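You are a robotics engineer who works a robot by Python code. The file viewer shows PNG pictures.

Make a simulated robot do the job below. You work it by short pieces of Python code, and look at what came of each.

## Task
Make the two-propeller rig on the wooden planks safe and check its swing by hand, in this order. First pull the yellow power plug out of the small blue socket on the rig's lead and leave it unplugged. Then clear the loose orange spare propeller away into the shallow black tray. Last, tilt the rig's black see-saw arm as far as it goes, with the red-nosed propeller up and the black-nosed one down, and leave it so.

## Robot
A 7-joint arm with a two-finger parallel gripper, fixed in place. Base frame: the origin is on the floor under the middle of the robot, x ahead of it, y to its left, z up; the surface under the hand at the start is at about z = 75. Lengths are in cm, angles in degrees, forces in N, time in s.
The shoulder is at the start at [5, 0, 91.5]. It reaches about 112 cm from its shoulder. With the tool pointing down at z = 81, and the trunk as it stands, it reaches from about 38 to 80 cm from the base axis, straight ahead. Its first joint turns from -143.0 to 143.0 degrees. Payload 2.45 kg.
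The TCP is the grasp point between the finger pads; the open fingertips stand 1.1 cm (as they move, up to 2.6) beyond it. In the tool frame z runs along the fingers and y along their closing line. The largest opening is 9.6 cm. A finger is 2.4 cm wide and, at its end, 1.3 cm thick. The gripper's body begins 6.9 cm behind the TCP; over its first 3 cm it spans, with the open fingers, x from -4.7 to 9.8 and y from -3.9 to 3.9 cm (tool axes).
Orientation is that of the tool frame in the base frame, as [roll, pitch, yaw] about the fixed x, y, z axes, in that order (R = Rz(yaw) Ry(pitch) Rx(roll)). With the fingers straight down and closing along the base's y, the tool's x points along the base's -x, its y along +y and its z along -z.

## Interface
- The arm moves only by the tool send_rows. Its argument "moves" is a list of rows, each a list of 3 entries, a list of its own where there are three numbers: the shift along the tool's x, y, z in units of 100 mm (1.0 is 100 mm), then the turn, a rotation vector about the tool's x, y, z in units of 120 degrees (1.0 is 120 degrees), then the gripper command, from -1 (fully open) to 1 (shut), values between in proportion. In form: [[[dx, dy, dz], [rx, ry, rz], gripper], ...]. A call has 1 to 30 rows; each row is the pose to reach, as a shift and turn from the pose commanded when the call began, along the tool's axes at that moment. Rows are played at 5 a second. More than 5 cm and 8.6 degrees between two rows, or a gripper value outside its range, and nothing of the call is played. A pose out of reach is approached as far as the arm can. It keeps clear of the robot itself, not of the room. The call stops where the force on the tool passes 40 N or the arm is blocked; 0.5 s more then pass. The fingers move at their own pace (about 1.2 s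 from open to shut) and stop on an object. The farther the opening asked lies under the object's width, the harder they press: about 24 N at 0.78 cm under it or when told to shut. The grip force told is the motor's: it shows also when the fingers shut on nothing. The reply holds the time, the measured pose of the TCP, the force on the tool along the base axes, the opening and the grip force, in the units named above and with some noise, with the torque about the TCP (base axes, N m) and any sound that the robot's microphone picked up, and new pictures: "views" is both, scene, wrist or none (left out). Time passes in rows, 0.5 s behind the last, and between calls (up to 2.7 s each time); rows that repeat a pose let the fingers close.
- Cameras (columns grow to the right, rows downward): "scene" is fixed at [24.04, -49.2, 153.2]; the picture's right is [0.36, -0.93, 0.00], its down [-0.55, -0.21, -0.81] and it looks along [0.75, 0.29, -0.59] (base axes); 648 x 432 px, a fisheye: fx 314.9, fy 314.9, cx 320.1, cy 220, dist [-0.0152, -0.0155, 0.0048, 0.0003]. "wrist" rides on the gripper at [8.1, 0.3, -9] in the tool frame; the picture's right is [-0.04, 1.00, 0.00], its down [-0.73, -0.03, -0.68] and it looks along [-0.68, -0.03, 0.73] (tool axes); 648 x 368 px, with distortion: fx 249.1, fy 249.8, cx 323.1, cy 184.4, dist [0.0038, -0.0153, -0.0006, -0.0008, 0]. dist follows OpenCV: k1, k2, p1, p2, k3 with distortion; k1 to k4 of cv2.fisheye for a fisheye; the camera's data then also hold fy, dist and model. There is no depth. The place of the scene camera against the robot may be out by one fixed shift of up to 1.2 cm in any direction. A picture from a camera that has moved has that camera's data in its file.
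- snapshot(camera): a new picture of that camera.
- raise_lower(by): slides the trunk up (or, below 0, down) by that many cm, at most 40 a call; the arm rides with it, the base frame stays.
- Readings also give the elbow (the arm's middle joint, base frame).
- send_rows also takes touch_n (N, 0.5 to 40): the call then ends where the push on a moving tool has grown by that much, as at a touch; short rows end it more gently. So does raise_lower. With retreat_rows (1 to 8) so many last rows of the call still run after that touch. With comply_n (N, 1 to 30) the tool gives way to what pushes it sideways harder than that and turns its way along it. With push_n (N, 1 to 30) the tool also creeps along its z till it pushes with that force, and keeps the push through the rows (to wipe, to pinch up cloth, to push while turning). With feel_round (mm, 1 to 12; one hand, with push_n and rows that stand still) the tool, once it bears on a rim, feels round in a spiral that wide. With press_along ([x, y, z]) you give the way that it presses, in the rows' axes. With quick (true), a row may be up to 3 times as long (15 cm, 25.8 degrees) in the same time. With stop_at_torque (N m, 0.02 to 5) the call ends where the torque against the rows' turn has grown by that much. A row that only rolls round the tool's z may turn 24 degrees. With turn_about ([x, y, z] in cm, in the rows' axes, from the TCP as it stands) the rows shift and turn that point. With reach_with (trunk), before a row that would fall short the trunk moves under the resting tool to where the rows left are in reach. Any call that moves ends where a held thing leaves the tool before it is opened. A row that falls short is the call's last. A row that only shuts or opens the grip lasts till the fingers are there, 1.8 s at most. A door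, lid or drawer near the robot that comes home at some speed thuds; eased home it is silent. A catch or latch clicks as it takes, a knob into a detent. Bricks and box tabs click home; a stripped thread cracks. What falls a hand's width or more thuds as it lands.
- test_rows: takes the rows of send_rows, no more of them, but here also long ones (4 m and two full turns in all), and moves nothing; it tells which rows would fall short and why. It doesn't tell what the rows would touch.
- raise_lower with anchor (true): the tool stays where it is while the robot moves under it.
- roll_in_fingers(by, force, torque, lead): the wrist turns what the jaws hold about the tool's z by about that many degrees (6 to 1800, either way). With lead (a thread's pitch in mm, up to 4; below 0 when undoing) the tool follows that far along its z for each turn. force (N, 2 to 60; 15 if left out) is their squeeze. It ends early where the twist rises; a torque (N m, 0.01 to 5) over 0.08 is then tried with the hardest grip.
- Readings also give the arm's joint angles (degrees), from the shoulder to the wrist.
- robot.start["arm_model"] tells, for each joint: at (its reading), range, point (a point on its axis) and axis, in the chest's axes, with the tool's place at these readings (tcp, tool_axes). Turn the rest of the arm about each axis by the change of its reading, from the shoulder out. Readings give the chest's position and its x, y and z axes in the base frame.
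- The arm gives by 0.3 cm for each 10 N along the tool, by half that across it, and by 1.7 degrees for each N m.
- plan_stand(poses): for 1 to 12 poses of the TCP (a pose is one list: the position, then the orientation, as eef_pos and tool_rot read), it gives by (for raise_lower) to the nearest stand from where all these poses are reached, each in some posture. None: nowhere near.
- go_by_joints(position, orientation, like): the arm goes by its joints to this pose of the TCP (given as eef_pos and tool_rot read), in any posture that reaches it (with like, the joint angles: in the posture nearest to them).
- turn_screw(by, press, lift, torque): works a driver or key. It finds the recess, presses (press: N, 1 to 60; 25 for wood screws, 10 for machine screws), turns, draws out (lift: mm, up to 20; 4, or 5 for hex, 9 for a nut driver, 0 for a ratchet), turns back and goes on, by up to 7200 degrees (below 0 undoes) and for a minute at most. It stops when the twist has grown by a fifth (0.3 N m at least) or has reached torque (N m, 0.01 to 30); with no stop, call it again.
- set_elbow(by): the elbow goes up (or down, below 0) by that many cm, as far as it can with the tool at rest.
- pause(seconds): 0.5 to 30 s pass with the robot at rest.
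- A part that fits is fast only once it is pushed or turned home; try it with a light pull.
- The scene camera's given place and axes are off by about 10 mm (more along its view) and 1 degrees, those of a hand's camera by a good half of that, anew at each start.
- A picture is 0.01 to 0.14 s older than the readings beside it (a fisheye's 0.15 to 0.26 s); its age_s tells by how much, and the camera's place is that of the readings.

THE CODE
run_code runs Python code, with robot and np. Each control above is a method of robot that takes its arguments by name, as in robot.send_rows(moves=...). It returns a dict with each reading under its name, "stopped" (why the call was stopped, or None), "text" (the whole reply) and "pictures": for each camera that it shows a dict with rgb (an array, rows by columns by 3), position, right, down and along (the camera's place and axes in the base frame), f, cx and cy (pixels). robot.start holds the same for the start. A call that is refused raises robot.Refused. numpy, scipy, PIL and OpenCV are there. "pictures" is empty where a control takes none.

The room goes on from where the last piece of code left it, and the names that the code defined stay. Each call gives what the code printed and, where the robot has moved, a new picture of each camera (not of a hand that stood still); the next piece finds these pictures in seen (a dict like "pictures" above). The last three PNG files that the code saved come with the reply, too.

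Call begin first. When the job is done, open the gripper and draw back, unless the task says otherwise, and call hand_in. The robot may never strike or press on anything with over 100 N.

Request:
begin()

```text
The code runs in /workdir/runs/start0.
time_s: 0.0
eef_pos: [46.21, 10.55, 117.38]
tool_rot: [179.9, 0.0, -179.9]
contact_force: [0.5, 0.5, -0.8]
wrist_torque: [0.03, -0.02, 0.02]
finger_gap: 9.61
grasp_force: 0.1
joint angles: [-22.3, 3.0, 5.7, 19.7, -11.2, 30.7, 20.2]
elbow: [24.59, 2.58, 147.48]
trunk travel left (down, up): [-57.5, 6.5]
chest position: [0.01, -0.08, 100.05]
chest axes: [[1.0, -0.0002, 0.0], [0.0002, 1.0, -0.0001], [0.0, 0.0001, 1.0]]
at 0 s; pictures: scene, wrist
```

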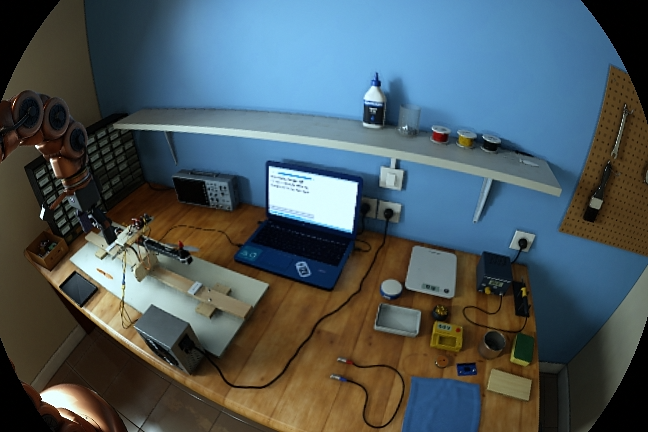

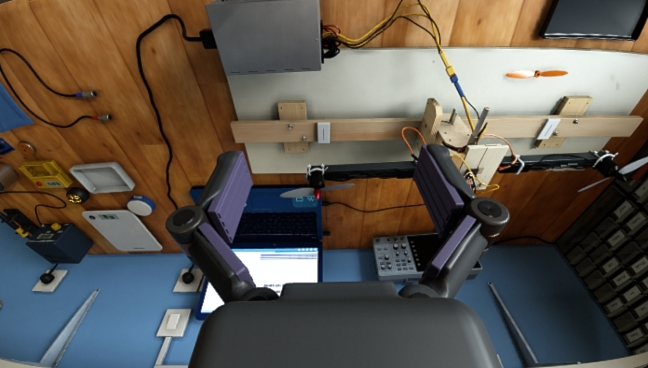

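```python
import numpy as np, cv2, json
from PIL import Image
s=robot.start
for k,v in s.items():
    if k!='pictures': print(k, v)
for c,p in s['pictures'].items():
    print(c,{k:v for k,v in p.items() if k!='rgb'})
def sv(p,name,box=None,sc=2):
    a=p['rgb'] if isinstance(p,dict) else p
    im=Image.fromarray(np.asarray(a).astype('uint8'))
    if box: im=im.crop(box)
    im=im.resize((int(im.width*sc),int(im.height*sc)),Image.BICUBIC)
    im.save(name)
sv(s['pictures']['scene'],'a.png',(20,170,290,400),4)
sv(s['pictures']['wrist'],'b.png',(290,0,648,220),3.5)
```

```text
stopped None
text time_s: 0.0
eef_pos: [46.21, 10.55, 117.38]
tool_rot: [179.9, 0.0, -179.9]
contact_force: [0.5, 0.5, -0.8]
wrist_torque: [0.03, -0.02, 0.02]
finger_gap: 9.61
grasp_force: 0.1
joint angles: [-22.3, 3.0, 5.7, 19.7, -11.2, 30.7, 20.2]
elbow: [24.59, 2.58, 147.48]
trunk travel left (down, up): [-57.5, 6.5]
chest position: [0.01, -0.08, 100.05]
chest axes: [[1.0, -0.0002, 0.0], [0.0002, 1.0, -0.0001], [0.0, 0.0001, 1.0]]
time_s 0.0
eef_pos [46.21, 10.55, 117.38]
tool_rot [179.9, 0.0, -179.9]
contact_force [0.5, 0.5, -0.8]
wrist_torque [0.03, -0.02, 0.02]
finger_gap 9.61
grasp_force 0.1
joint angles [-22.3, 3.0, 5.7, 19.7, -11.2, 30.7, 20.2]
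elbow [24.59, 2.58, 147.48]
trunk travel left (down, up) [-57.5, 6.5]
chest position [0.01, -0.08, 100.05]
chest axes [[1.0, -0.0002, 0.0], [0.0002, 1.0, -0.0001], [0.0, 0.0001, 1.0]]
arm_model {'at': [-22.33, 3.0, 5.67, 19.71, -11.19, 30.65, 20.18], 'range': [[-141.0, 141.0], [-24.0, 37.0], [-36.0, 36.0], [-17.0, 37.0], [-164.0, 164.0], [-39.0, 39.0], [-172.0, 172.0]], 'point': [[5.0, -0.01, -8.49], [6.01, 0.4, 13.9], [8.28, 0.59, 27.63], [24.81, 2.6, 47.42], [31.35, 5.0, 47.66], [46.23, 10.46, 38.53], [46.23, 10.46, 32.53]], 'axis': [[0.0, 0.0001, -1.0], [-1.14, 2.7749, 0.0003], [1.8272, 0.7507, -0.3127], [-1.3767, 3.6744, 0.7768], [0.9382, 0.3443, 0.0342], [-1.0335, 2.8164, 0.0006], [0.0001, 0.0002, -1.0]], 'slides': [False, False, False, False, False, False, False], 'tcp': [46.23, 10.46, 17.37], 'tool_axes': [[-1.0, 0.0005, -0.0001], [0.0005, 1.0, 0.0002], [0.0001, 0.0002, -1.0]]}
scene {'position': array([ 24.04, -49.2 , 153.2 ]), 'right': array([ 0.3622, -0.9321,  0.    ]), 'down': array([-0.5518, -0.2144, -0.806 ]), 'along': array([ 0.7512,  0.292 , -0.592 ]), 'f': 314.9, 'cx': 320.1, 'cy': 220.0, 'fy': 314.9, 'dist': array([-0.0152, -0.0155,  0.0048,  0.0003]), 'model': 'fisheye', 'age_s': 0.217}
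wrist {'position': array([ 38.06,  10.96, 126.26]), 'right': array([ 4.070e-02,  9.992e-01, -3.000e-04]), 'down': array([ 0.7327, -0.0296,  0.6799]), 'along': array([ 0.6793, -0.028 , -0.7332]), 'f': 249.1, 'cx': 323.1, 'cy': 184.4, 'fy': 249.8, 'dist': array([ 0.0038, -0.0153, -0.0006, -0.0008,  0.    ]), 'model': 'radial', 'age_s': 0.05}
at 0 s; pictures: a.png, b.png
```

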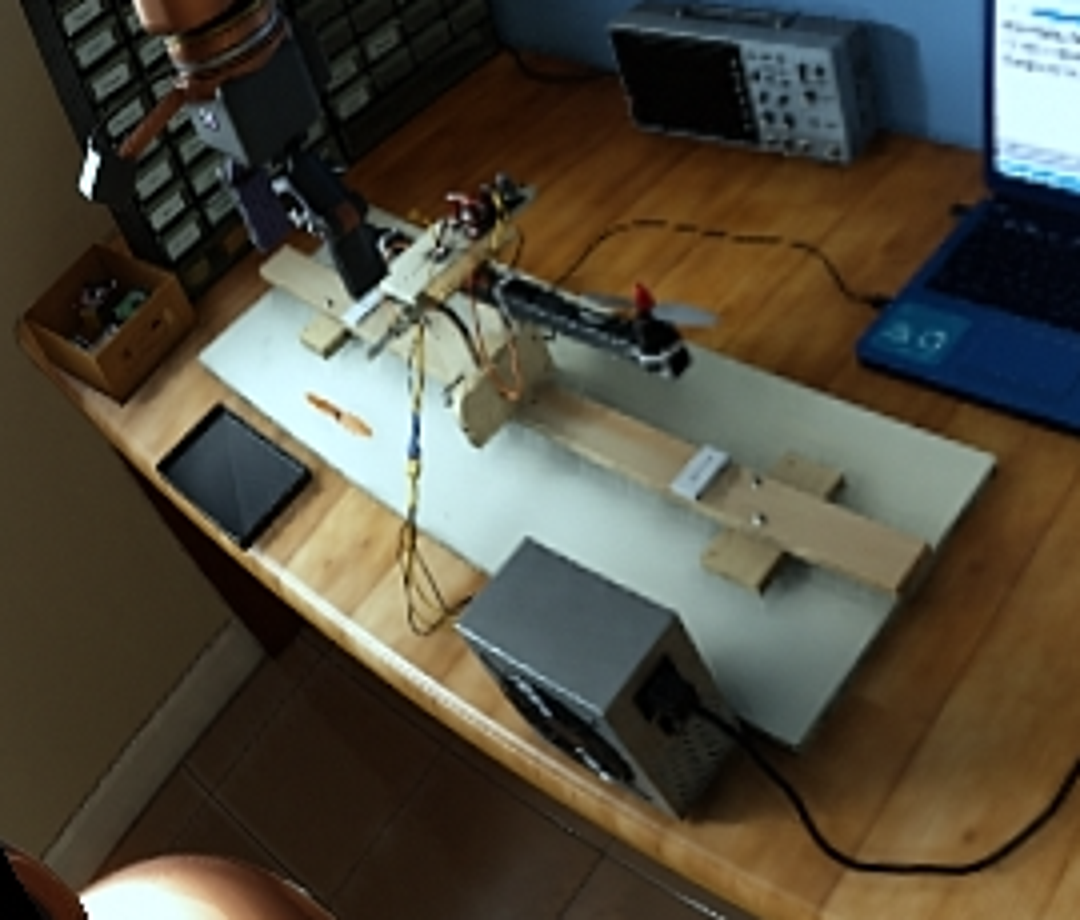

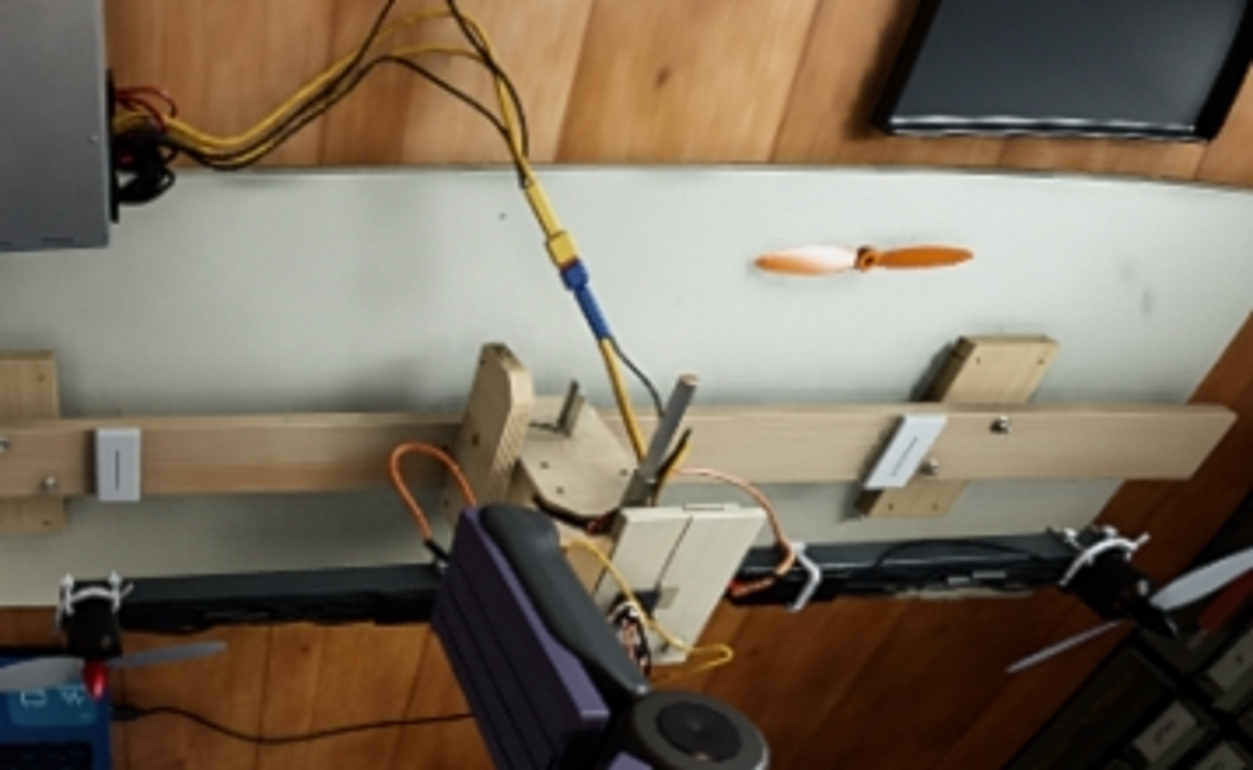

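```python
from scipy.spatial.transform import Rotation as Rot
def K(p): return np.array([[p['f'],0,p['cx']],[0,p.get('fy',p['f']),p['cy']],[0,0,1.]])
def Rc(p): return np.array([p['right'],p['down'],p['along']],float).T
def ray(p,u,v):
    pt=np.array([[[u,v]]],float)
    if p['model']=='fisheye': n=cv2.fisheye.undistortPoints(pt,K(p),np.array(p['dist'],float))[0,0]
    else: n=cv2.undistortPointsIter(pt,K(p),np.array(p['dist'],float),None,None,(3,50,1e-9))[0,0]
    d=Rc(p)@np.array([n[0],n[1],1]); return np.array(p['position'],float),d/np.linalg.norm(d)
def proj(p,X):
    X=np.atleast_2d(np.array(X,float)); c=(X-p['position'])@Rc(p)
    if p['model']=='fisheye': o=cv2.fisheye.projectPoints(c[None],np.zeros(3),np.zeros(3),K(p),np.array(p['dist'],float))[0]
    else: o=cv2.projectPoints(c,np.zeros(3),np.zeros(3),K(p),np.array(p['dist'],float))[0]
    return o.reshape(-1,2)
def tri(obs):
    A=np.zeros((3,3));b=np.zeros(3);rs=[]
    for p,u,v in obs:
        o,d=ray(p,u,v);M=np.eye(3)-np.outer(d,d);A+=M;b+=M@o;rs.append((o,M))
    X=np.linalg.solve(A,b)
    return X.round(2),[round(float(np.linalg.norm(M@(X-o))),2) for o,M in rs]
def onz(p,u,v,z):
    o,d=ray(p,u,v); return (o+d*(z-o[2])/d[2]).round(2)
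S0=s['pictures']['scene'];W0=s['pictures']['wrist']
def a(u,v): return (S0,20+(u+.5)/4-.5,170+(v+.5)/4-.5)
def b(u,v): return (W0,290+(u+.5)/3.5-.5,(v+.5)/3.5-.5)
for n,x,y in [('yellow',a(413,468),b(562,246)),('blue',a(414,450),b(575,277)),('prop',a(338,414),b(866,258)),('red',a(643,295),b(96,685)),('tray c1',a(313,473),b(880,132)),('tray c2',a(220,404),b(1212,140)),('white1',a(702,472),b(119,465)),('rod',a(371,355),b(688,380)),('mat',a(200,357),b(1253,190))]:
    print(n,tri([x,y]))
print(onz(*b(866,258),76))
```

```text
yellow (array([52.76, 30.44, 85.3 ]), [0.42, 0.42])
blue (array([53.93, 31.14, 85.96]), [0.43, 0.43])
prop (array([54.7 , 47.09, 82.36]), [0.32, 0.32])
red (array([66.54,  8.98, 99.42]), [0.97, 0.97])
tray c1 (array([49.42, 46.78, 79.84]), [0.06, 0.06])
tray c2 (array([48.18, 60.19, 83.79]), [0.18, 0.18])
white1 (array([66.45,  9.93, 80.93]), [0.91, 0.91])
rod (array([54.83, 32.35, 94.93]), [0.65, 0.65])
mat (array([46.61, 49.38, 95.6 ]), [0.37, 0.37])
[56.72 52.29 76.  ]
at 0 s; pictures: none, as the robot has not moved
```

```python
st={'last':s,'g':-1.0}
def Rof(r): return Rot.from_euler('xyz',r['tool_rot'],degrees=True).as_matrix()
def brief(r):
    print({k:r.get(k) for k in ['stopped','eef_pos','tool_rot','contact_force','wrist_torque','finger_gap','grasp_force','joint angles']})
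    ex=[l for l in r['text'].split('\n') if not l.split(':')[0] in ('time_s','eef_pos','tool_rot','contact_force','wrist_torque','finger_gap','grasp_force','joint angles','elbow','trunk travel left (down, up)','chest position','chest axes')]
    if ex: print('  ',ex)
def cur(): return np.array(st['last']['eef_pos'],float),Rof(st['last'])
def mkrows(pos,R=None,g=None,step=3.0,ang=6.0,hold=0):
    p0,R0=cur()
    if R is None: R=R0
    if g is None: g=st['g']
    d=R0.T@(np.array(pos,float)-p0); rv=Rot.from_matrix(R0.T@R).as_rotvec(degrees=True)
    n=int(max(1,np.ceil(np.linalg.norm(d)/step),np.ceil(np.linalg.norm(rv)/ang)))
    rows=[[list(map(float,d*i/n/10)),list(map(float,rv*i/n/120)),float(g)] for i in range(1,n+1)]
    return rows+[rows[-1]]*hold
def send(rows,views='wrist',q=False,**kw):
    r=robot.send_rows(moves=rows,views=views,**kw) if views else robot.send_rows(moves=rows,**kw)
    st['last']=r; st['g']=rows[-1][2]
    if not q: brief(r)
    return r
def go(pos,R=None,g=None,step=3.0,ang=6.0,hold=1,views='wrist',q=False,**kw):
    while True:
        rows=mkrows(pos,R,g,step,ang,hold)
        if len(rows)<=30: return send(rows,views,q,**kw)
        r=send(rows[:25],None,True,**kw)
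        if r['stopped']: brief(r); return r
def test(pos,R=None):
    print(robot.test_rows(moves=mkrows(pos,R,step=8,ang=15))['text'])
Rd=np.diag([-1.,1,-1])
def Rz(a): return Rot.from_euler('z',a,degrees=True).as_matrix()
def Ry(a): return Rot.from_euler('y',a,degrees=True).as_matrix()
def Rx(a): return Rot.from_euler('x',a,degrees=True).as_matrix()
V={}
test([44,32,115],Rd)
r=go([44,32,115],Rd); V[1]=r['pictures']['wrist']
sv(V[1],'a.png',None,2)
```

```text
every row is in reach
{'stopped': None, 'eef_pos': [44.03, 31.76, 114.72], 'tool_rot': [-180.0, 0.0, 180.0], 'contact_force': [0.6, 0.1, -0.1], 'wrist_torque': [-0.01, -0.01, 0.01], 'finger_gap': 9.61, 'grasp_force': 0.1, 'joint angles': [-35.4, 7.6, -2.6, 16.1, 4.7, 31.0, 37.6]}
   ["joints allow a turn about the tool's z of: [140.0, -220.0]"]
at 2 s; pictures: scene, wrist, a.png
```

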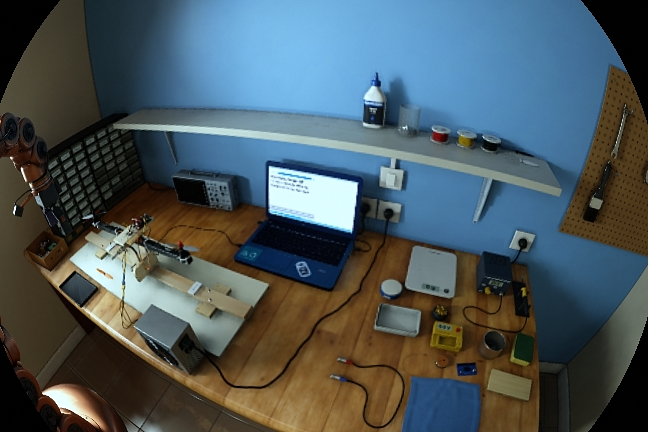

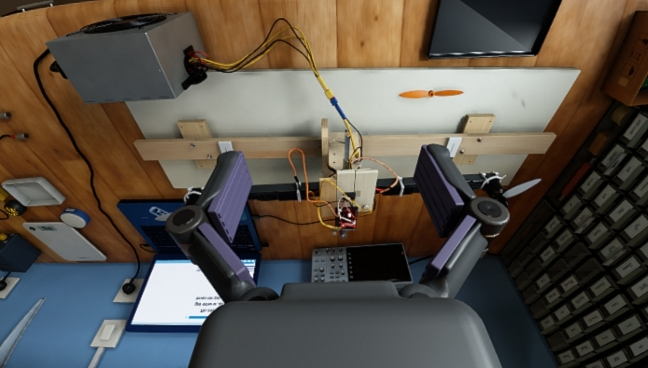

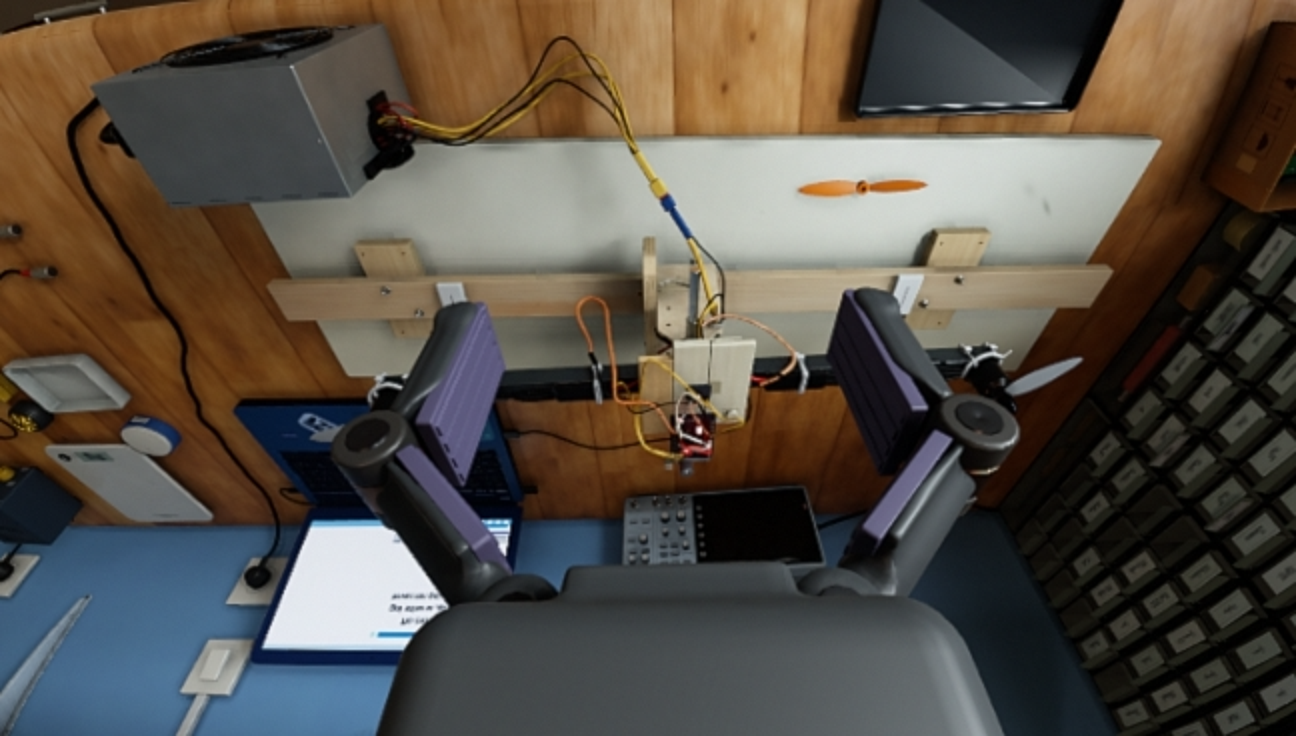

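```python
def h(p,u,v,sc=2,o=(0,0)): return (p,o[0]+(u+.5)/sc-.5,o[1]+(v+.5)/sc-.5)
for n,x,y in [('yellow',h(V[1],658,187),b(562,246)),('blue',h(V[1],668,203),b(575,277)),('prop',h(V[1],863,187),b(866,258)),('tray c1',h(V[1],856,116),b(880,132)),('tray c2',h(V[1],1076,110),b(1212,140)),('rod',h(V[1],695,268),b(688,380)),('board',h(V[1],756,340),b(765,508))]:
    print(n,tri([x,y]))
r=go([44,52,115],Rd); V[2]=r['pictures']['wrist']
sv(V[2],'a.png',None,2)
```

```text
yellow (array([54.01, 32.66, 80.65]), [0.06, 0.06])
blue (array([55.33, 33.52, 81.16]), [0.02, 0.02])
prop (array([57.19, 53.17, 74.97]), [0.08, 0.08])
tray c1 (array([50.81, 51.22, 74.11]), [0.05, 0.05])
tray c2 (array([50.98, 72.12, 73.51]), [0.13, 0.13])
rod (array([56.46, 35.3 , 90.34]), [0.0, 0.0])
board (array([62.2 , 40.29, 92.19]), [0.09, 0.09])
{'stopped': None, 'eef_pos': [44.16, 48.91, 115.18], 'tool_rot': [179.9, 0.0, 180.0], 'contact_force': [-0.2, 0.5, 0.0], 'wrist_torque': [0.02, 0.01, 0.0], 'finger_gap': 9.61, 'grasp_force': 0.0, 'joint angles': [-51.0, 17.1, -0.2, 2.8, 0.3, 39.2, 51.5]}
   ['out of reach, approached as far as the arm can: row 6 (row 6: joint 6 at its end (1 is at the shoulder); short by 0.4 cm and 0.0 degrees)', "joints allow a turn about the tool's z of: [120.0, -220.0]"]
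at 4 s; pictures: scene, wrist, a.png
```

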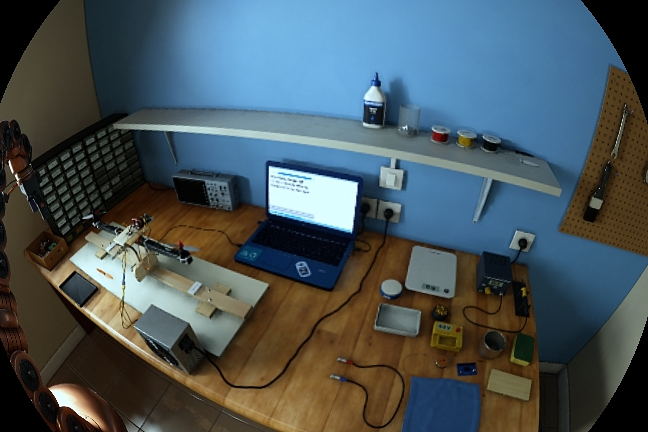

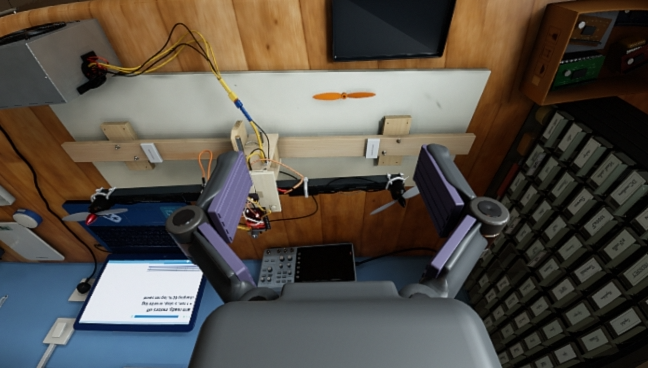

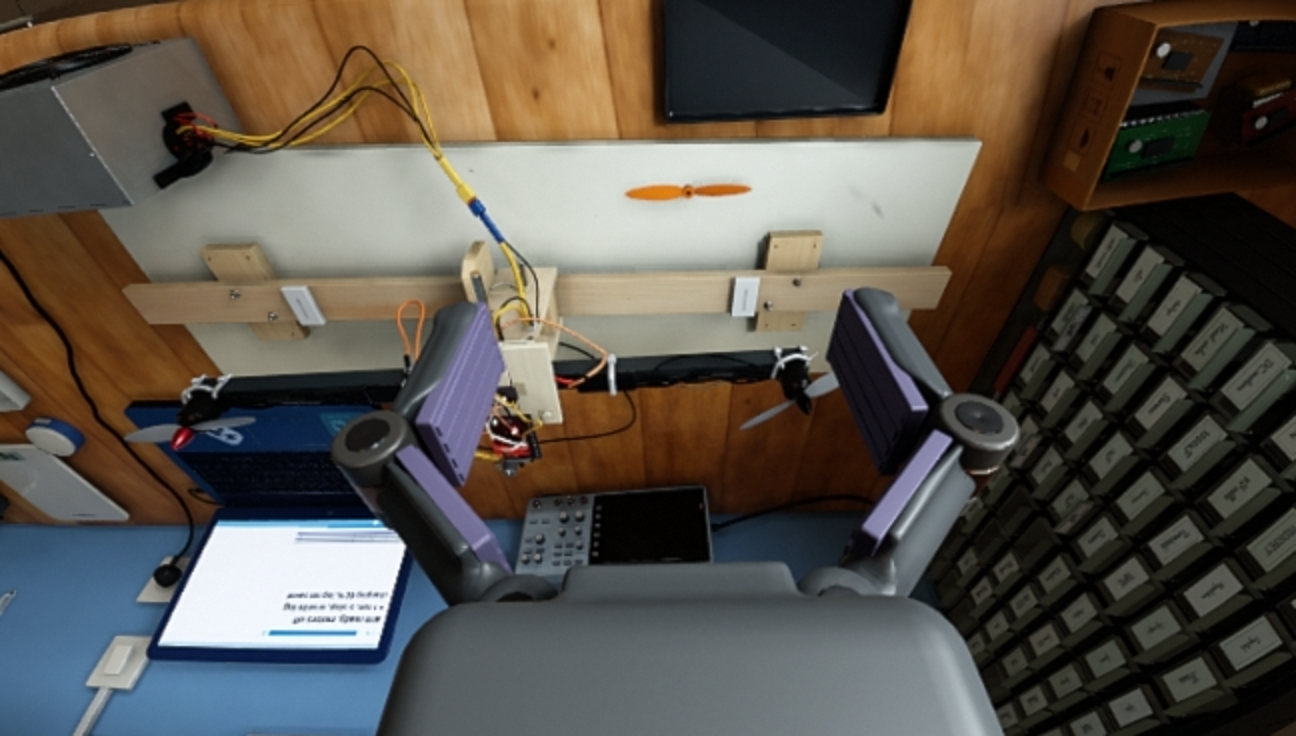

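```python
for n,x in [('yellow',[h(V[2],465,192),h(V[1],658,187),b(562,246)]),('blue',[h(V[2],477,207),h(V[1],668,203),b(575,277)]),('prop',[h(V[2],688,191),h(V[1],863,187),b(866,258)]),('tray c1',[h(V[2],666,123),h(V[1],856,116),b(880,132)]),('tray c2',[h(V[2],885,114),h(V[1],1076,110),b(1212,140)]),('rod',[h(V[2],476,276),h(V[1],695,268),b(688,380)]),('red nose',[h(V[2],178,448),b(96,696)]),('black nose',[h(V[2],807,412),b(1172,632)]),('whiteL',[h(V[2],745,297),h(V[1],906,293),b(904,453)]),('whiteR',[h(V[2],303,305),b(119,465)])]:
    print(n,tri(x))
sv(V[2],'a.png',(40,120,440,260),3.2)
sv(seen['scene'],'b.png',(60,190,270,340),6)
sv(V[1],'c.png',(260,60,440,250),6)
```

```text
yellow (array([53.91, 32.56, 80.96]), [0.07, 0.11, 0.09])
blue (array([55.19, 33.42, 81.44]), [0.06, 0.09, 0.05])
prop (array([56.93, 52.73, 75.63]), [0.08, 0.18, 0.12])
tray c1 (array([50.61, 50.67, 75.01]), [0.14, 0.21, 0.14])
tray c2 (array([50.66, 70.77, 74.87]), [0.15, 0.27, 0.22])
rod (array([56.46, 35.23, 90.54]), [0.19, 0.11, 0.09])
red nose (array([67.34,  8.78, 98.14]), [0.11, 0.11])
black nose (array([67.87, 61.68, 95.51]), [0.11, 0.11])
whiteL (array([67.77, 59.02, 78.62]), [0.14, 0.27, 0.14])
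whiteR (array([66.82,  9.89, 78.65]), [0.04, 0.04])
at 4 s; pictures: a.png, b.png, c.png
```

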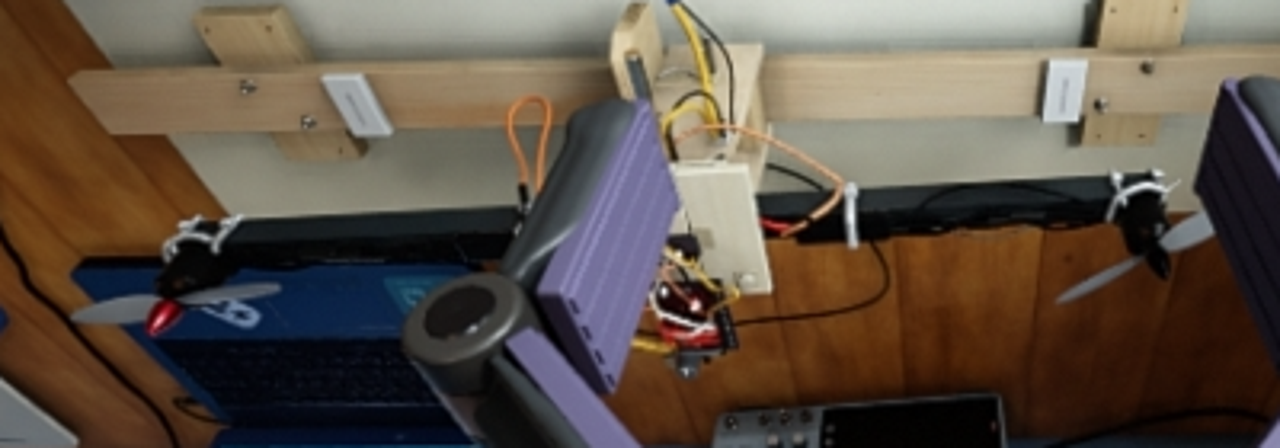

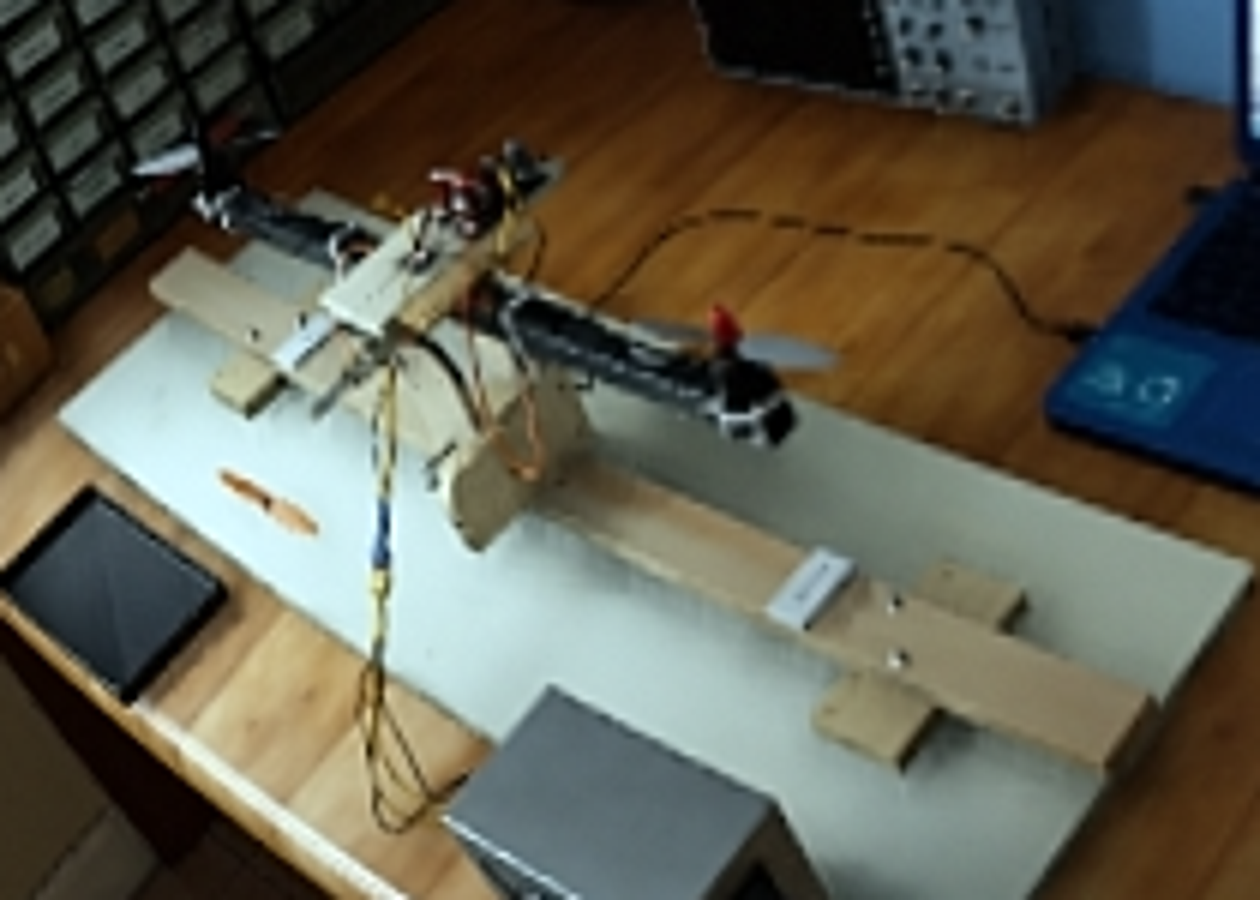

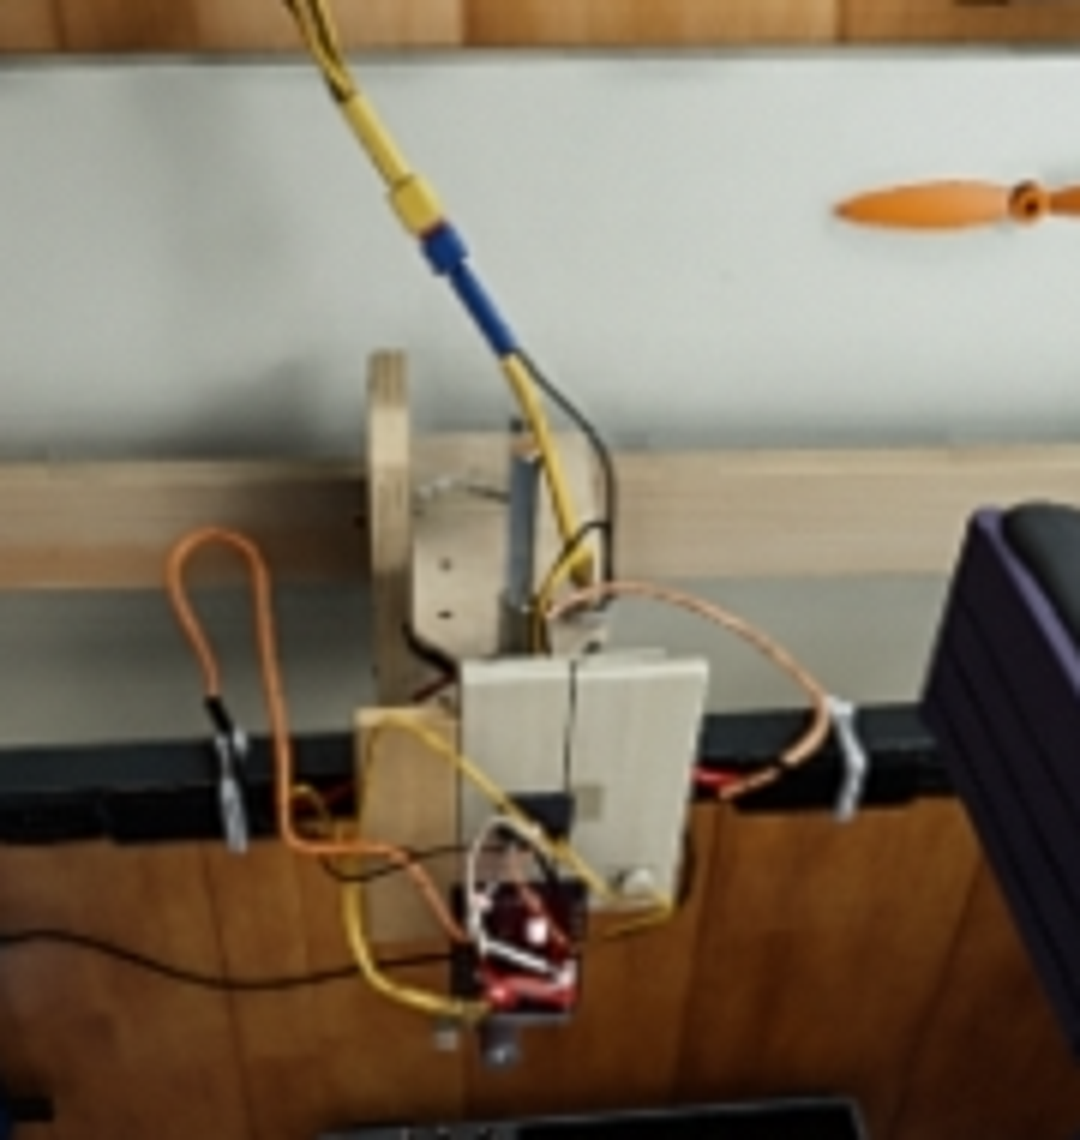

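```python
R1=Rz(34)@Ry(-15)@Rd
r=go([44,32,112],Rd,q=True)
test([47.5,28.3,96],R1)
r=go([46,28,104],R1); V[3]=r['pictures']['wrist']
r=go([48.5,29,94],R1); V[4]=r['pictures']['wrist']
sv(V[3],'a.png',None,2);sv(V[4],'b.png',None,2)
```

```text
every row is in reach
{'stopped': None, 'eef_pos': [46.0, 28.01, 104.01], 'tool_rot': [-179.7, 14.7, -146.3], 'contact_force': [-0.6, -0.1, 0.1], 'wrist_torque': [0.04, -0.01, -0.02], 'finger_gap': 9.61, 'grasp_force': 0.0, 'joint angles': [-41.1, 4.3, 8.3, 26.3, -22.9, 16.0, 14.9]}
   ["joints allow a turn about the tool's z of: [200.0, -210.0]"]
{'stopped': None, 'eef_pos': [48.78, 28.91, 94.14], 'tool_rot': [-179.9, 15.1, -146.0], 'contact_force': [0.0, 0.4, 0.1], 'wrist_torque': [-0.02, -0.02, 0.02], 'finger_gap': 9.61, 'grasp_force': 0.1, 'joint angles': [-38.0, 8.1, 7.1, 27.5, -23.3, 10.6, 14.7]}
   ["joints allow a turn about the tool's z of: [210.0, -210.0]"]
at 9 s; pictures: scene, wrist, a.png, b.png
```

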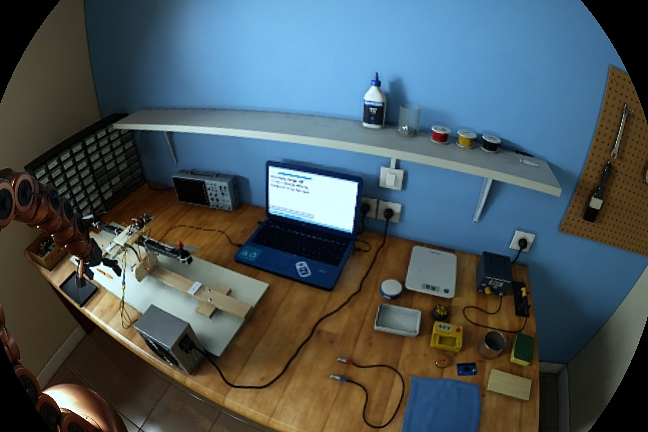

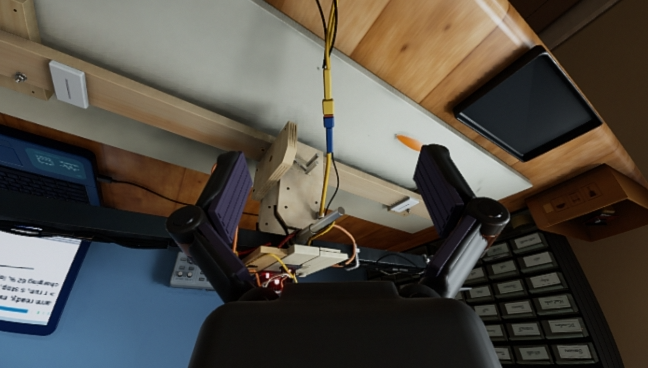

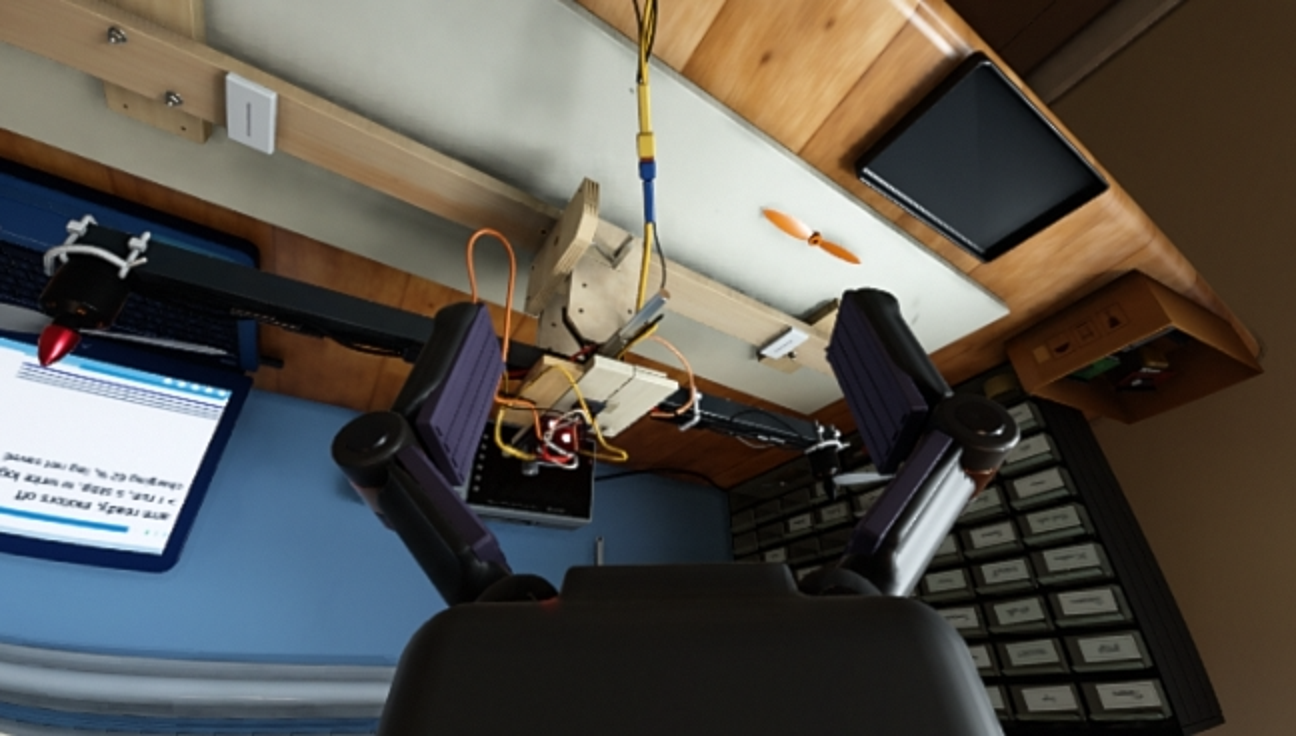

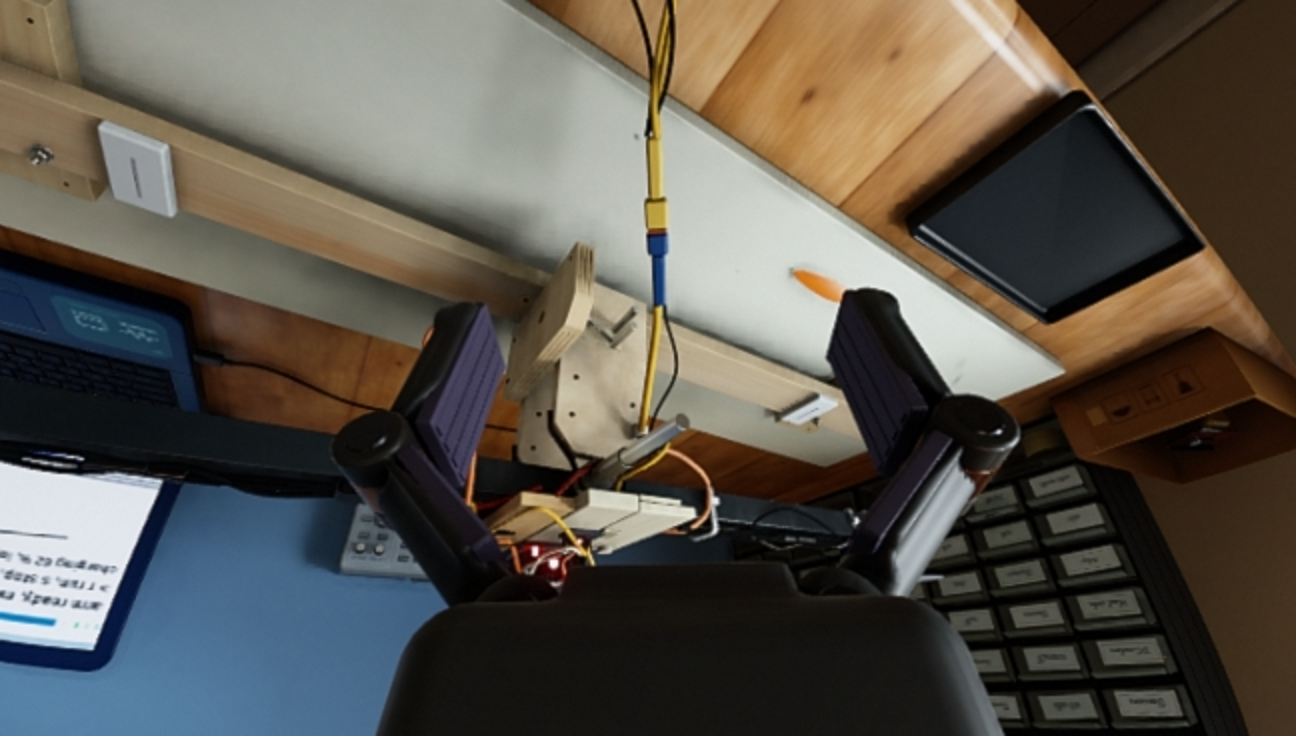

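```python
r=go([46.5,38,90],Rz(10)@Ry(-10)@Rd); V[5]=r['pictures']['wrist']
def crop(p,X,name,w=60,hh=60,sc=8):
    u,v=proj(p,X)[0]; o=(int(u-w),int(v-hh)); sv(p,name,(o[0],o[1],o[0]+2*w,o[1]+2*hh),sc); return o
P=[54.5,33,81.2]
o4=crop(V[4],P,'a.png');o5=crop(V[5],P,'b.png');o0=crop(W0,P,'c.png');print(o4,o5,o0)
```

```text
{'stopped': None, 'eef_pos': [46.42, 38.09, 90.02], 'tool_rot': [179.9, 10.0, -170.1], 'contact_force': [0.5, -0.6, -0.2], 'wrist_torque': [0.02, 0.01, 0.0], 'finger_gap': 9.61, 'grasp_force': 0.1, 'joint angles': [-46.7, 12.4, 1.3, 23.6, -12.0, 13.5, 43.6]}
   ["joints allow a turn about the tool's z of: [150.0, -230.0]"]
(262, 50) (193, 97) (392, 14)
at 11 s; pictures: scene, wrist, a.png, b.png, c.png
```

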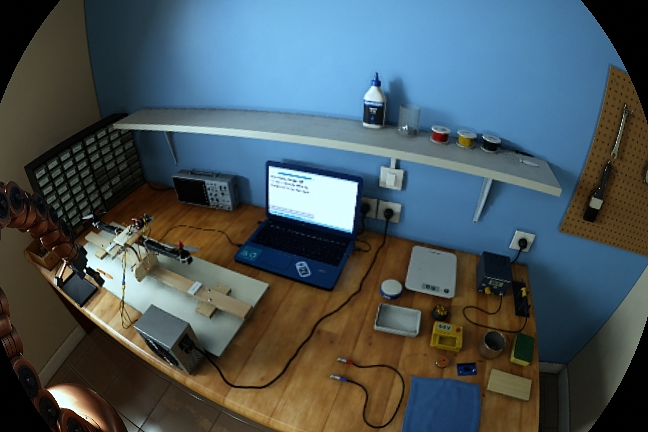

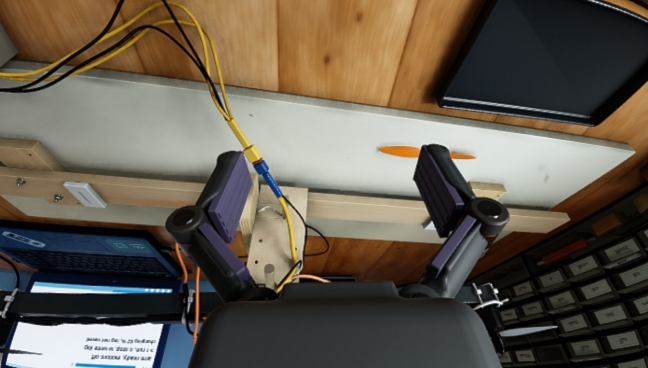

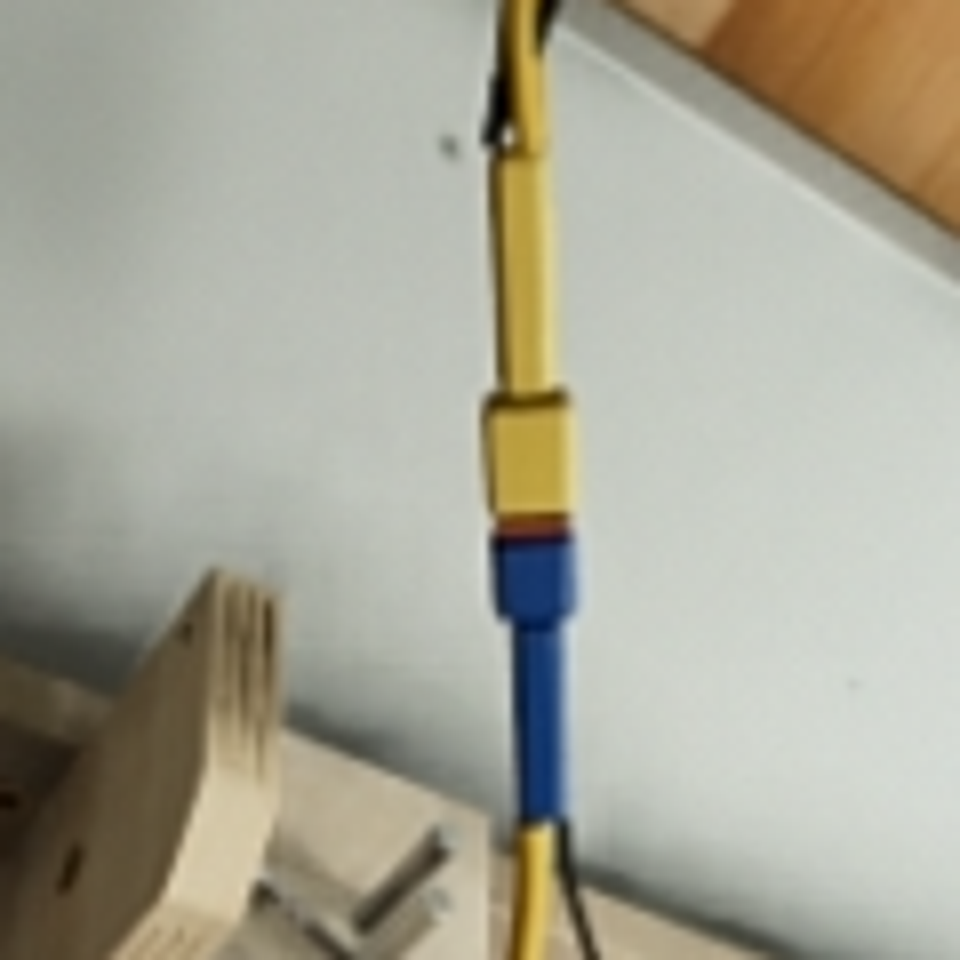

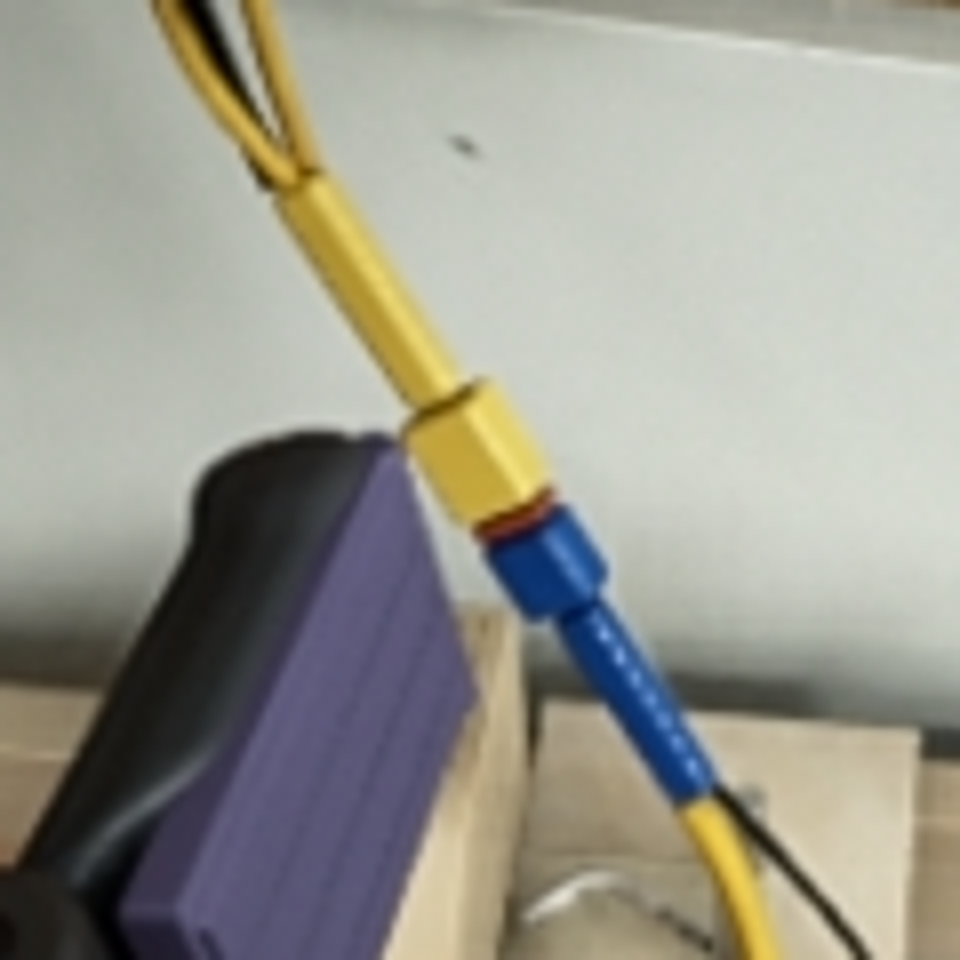

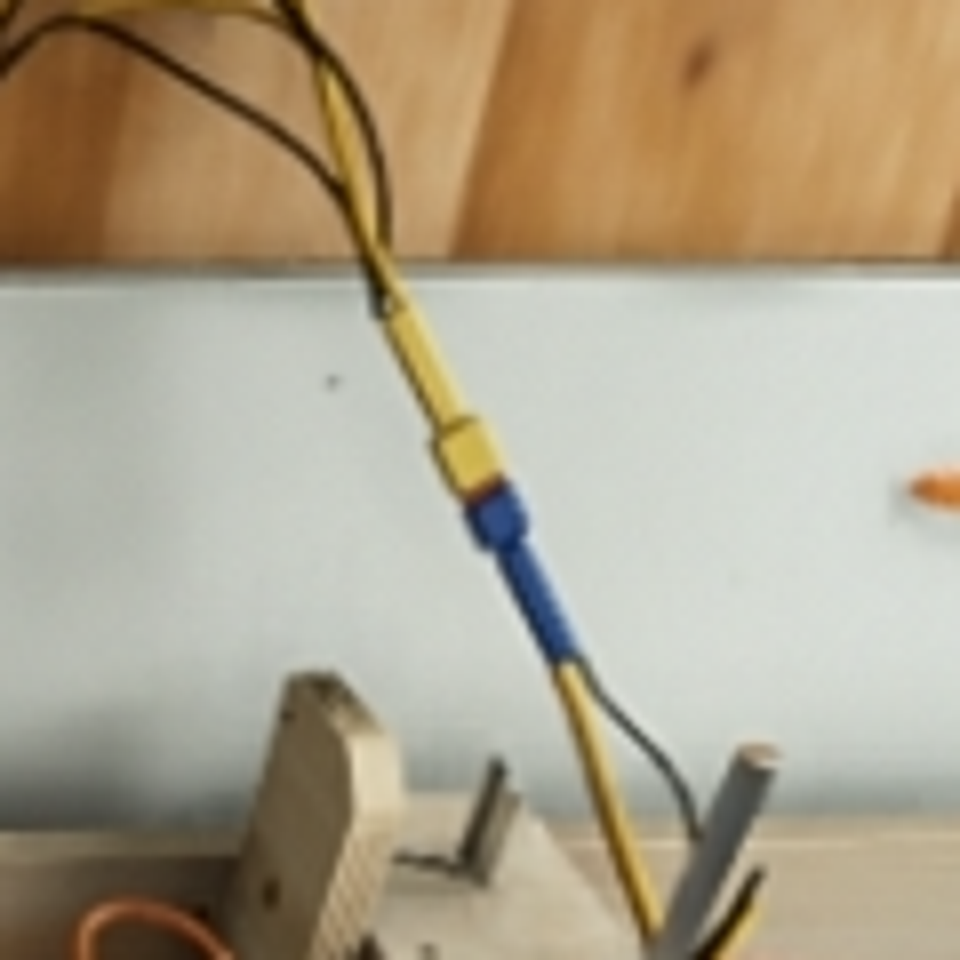

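```python
f4=lambda u,v:h(V[4],u,v,8,o4);f5=lambda u,v:h(V[5],u,v,8,o5);f0=lambda u,v:h(W0,u,v,8,o0)
pts={'sleeve end':[f4(518,152),f5(298,182),f0(395,310)],'yellow c':[f4(529,455),f5(478,455),f0(468,457)],'red':[f4(532,522),f5(515,518),f0(484,492)],'blue c':[f4(536,572),f5(545,560),f0(497,517)],'blue end':[f4(543,822),f5(698,797),f0(567,658)],'spot':[f4(450,147),f5(463,146),f0(333,381)]}
X={}
for n,x in pts.items():
    X[n]=tri(x)[0];print(n,tri(x),tri(x[:2]))
d=X['sleeve end']-X['blue end'];L=np.linalg.norm(d);d/=L;print(d,L,np.degrees(np.arctan2(-d[1],-d[0])),np.degrees(np.arcsin(d[2])))
print(np.linalg.norm(X['yellow c']-V[4]['position']))
```

```text
sleeve end (array([51.31, 31.04, 79.74]), [0.39, 0.13, 0.4]) (array([50.94, 31.23, 80.35]), [0.02, 0.02])
yellow c (array([53.95, 32.89, 81.03]), [0.36, 0.12, 0.39]) (array([53.54, 33.02, 81.55]), [0.02, 0.02])
red (array([54.57, 33.32, 81.39]), [0.37, 0.12, 0.4]) (array([54.13, 33.44, 81.92]), [0.02, 0.02])
blue c (array([55.04, 33.66, 81.63]), [0.39, 0.1, 0.42]) (array([54.57, 33.79, 82.15]), [0.01, 0.01])
blue end (array([57.71, 35.53, 83.01]), [0.35, 0.12, 0.43]) (array([57.29, 35.63, 83.43]), [0.01, 0.01])
spot (array([54.08, 31.81, 75.36]), [0.38, 0.12, 0.38]) (array([53.63, 31.96, 76.1 ]), [0.02, 0.02])
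[-0.75522862 -0.52984008 -0.38587462] 8.474255129508437 35.05205976530027 -22.698048639702915
25.80270722230518
at 11 s; pictures: none, as the robot has not moved
```

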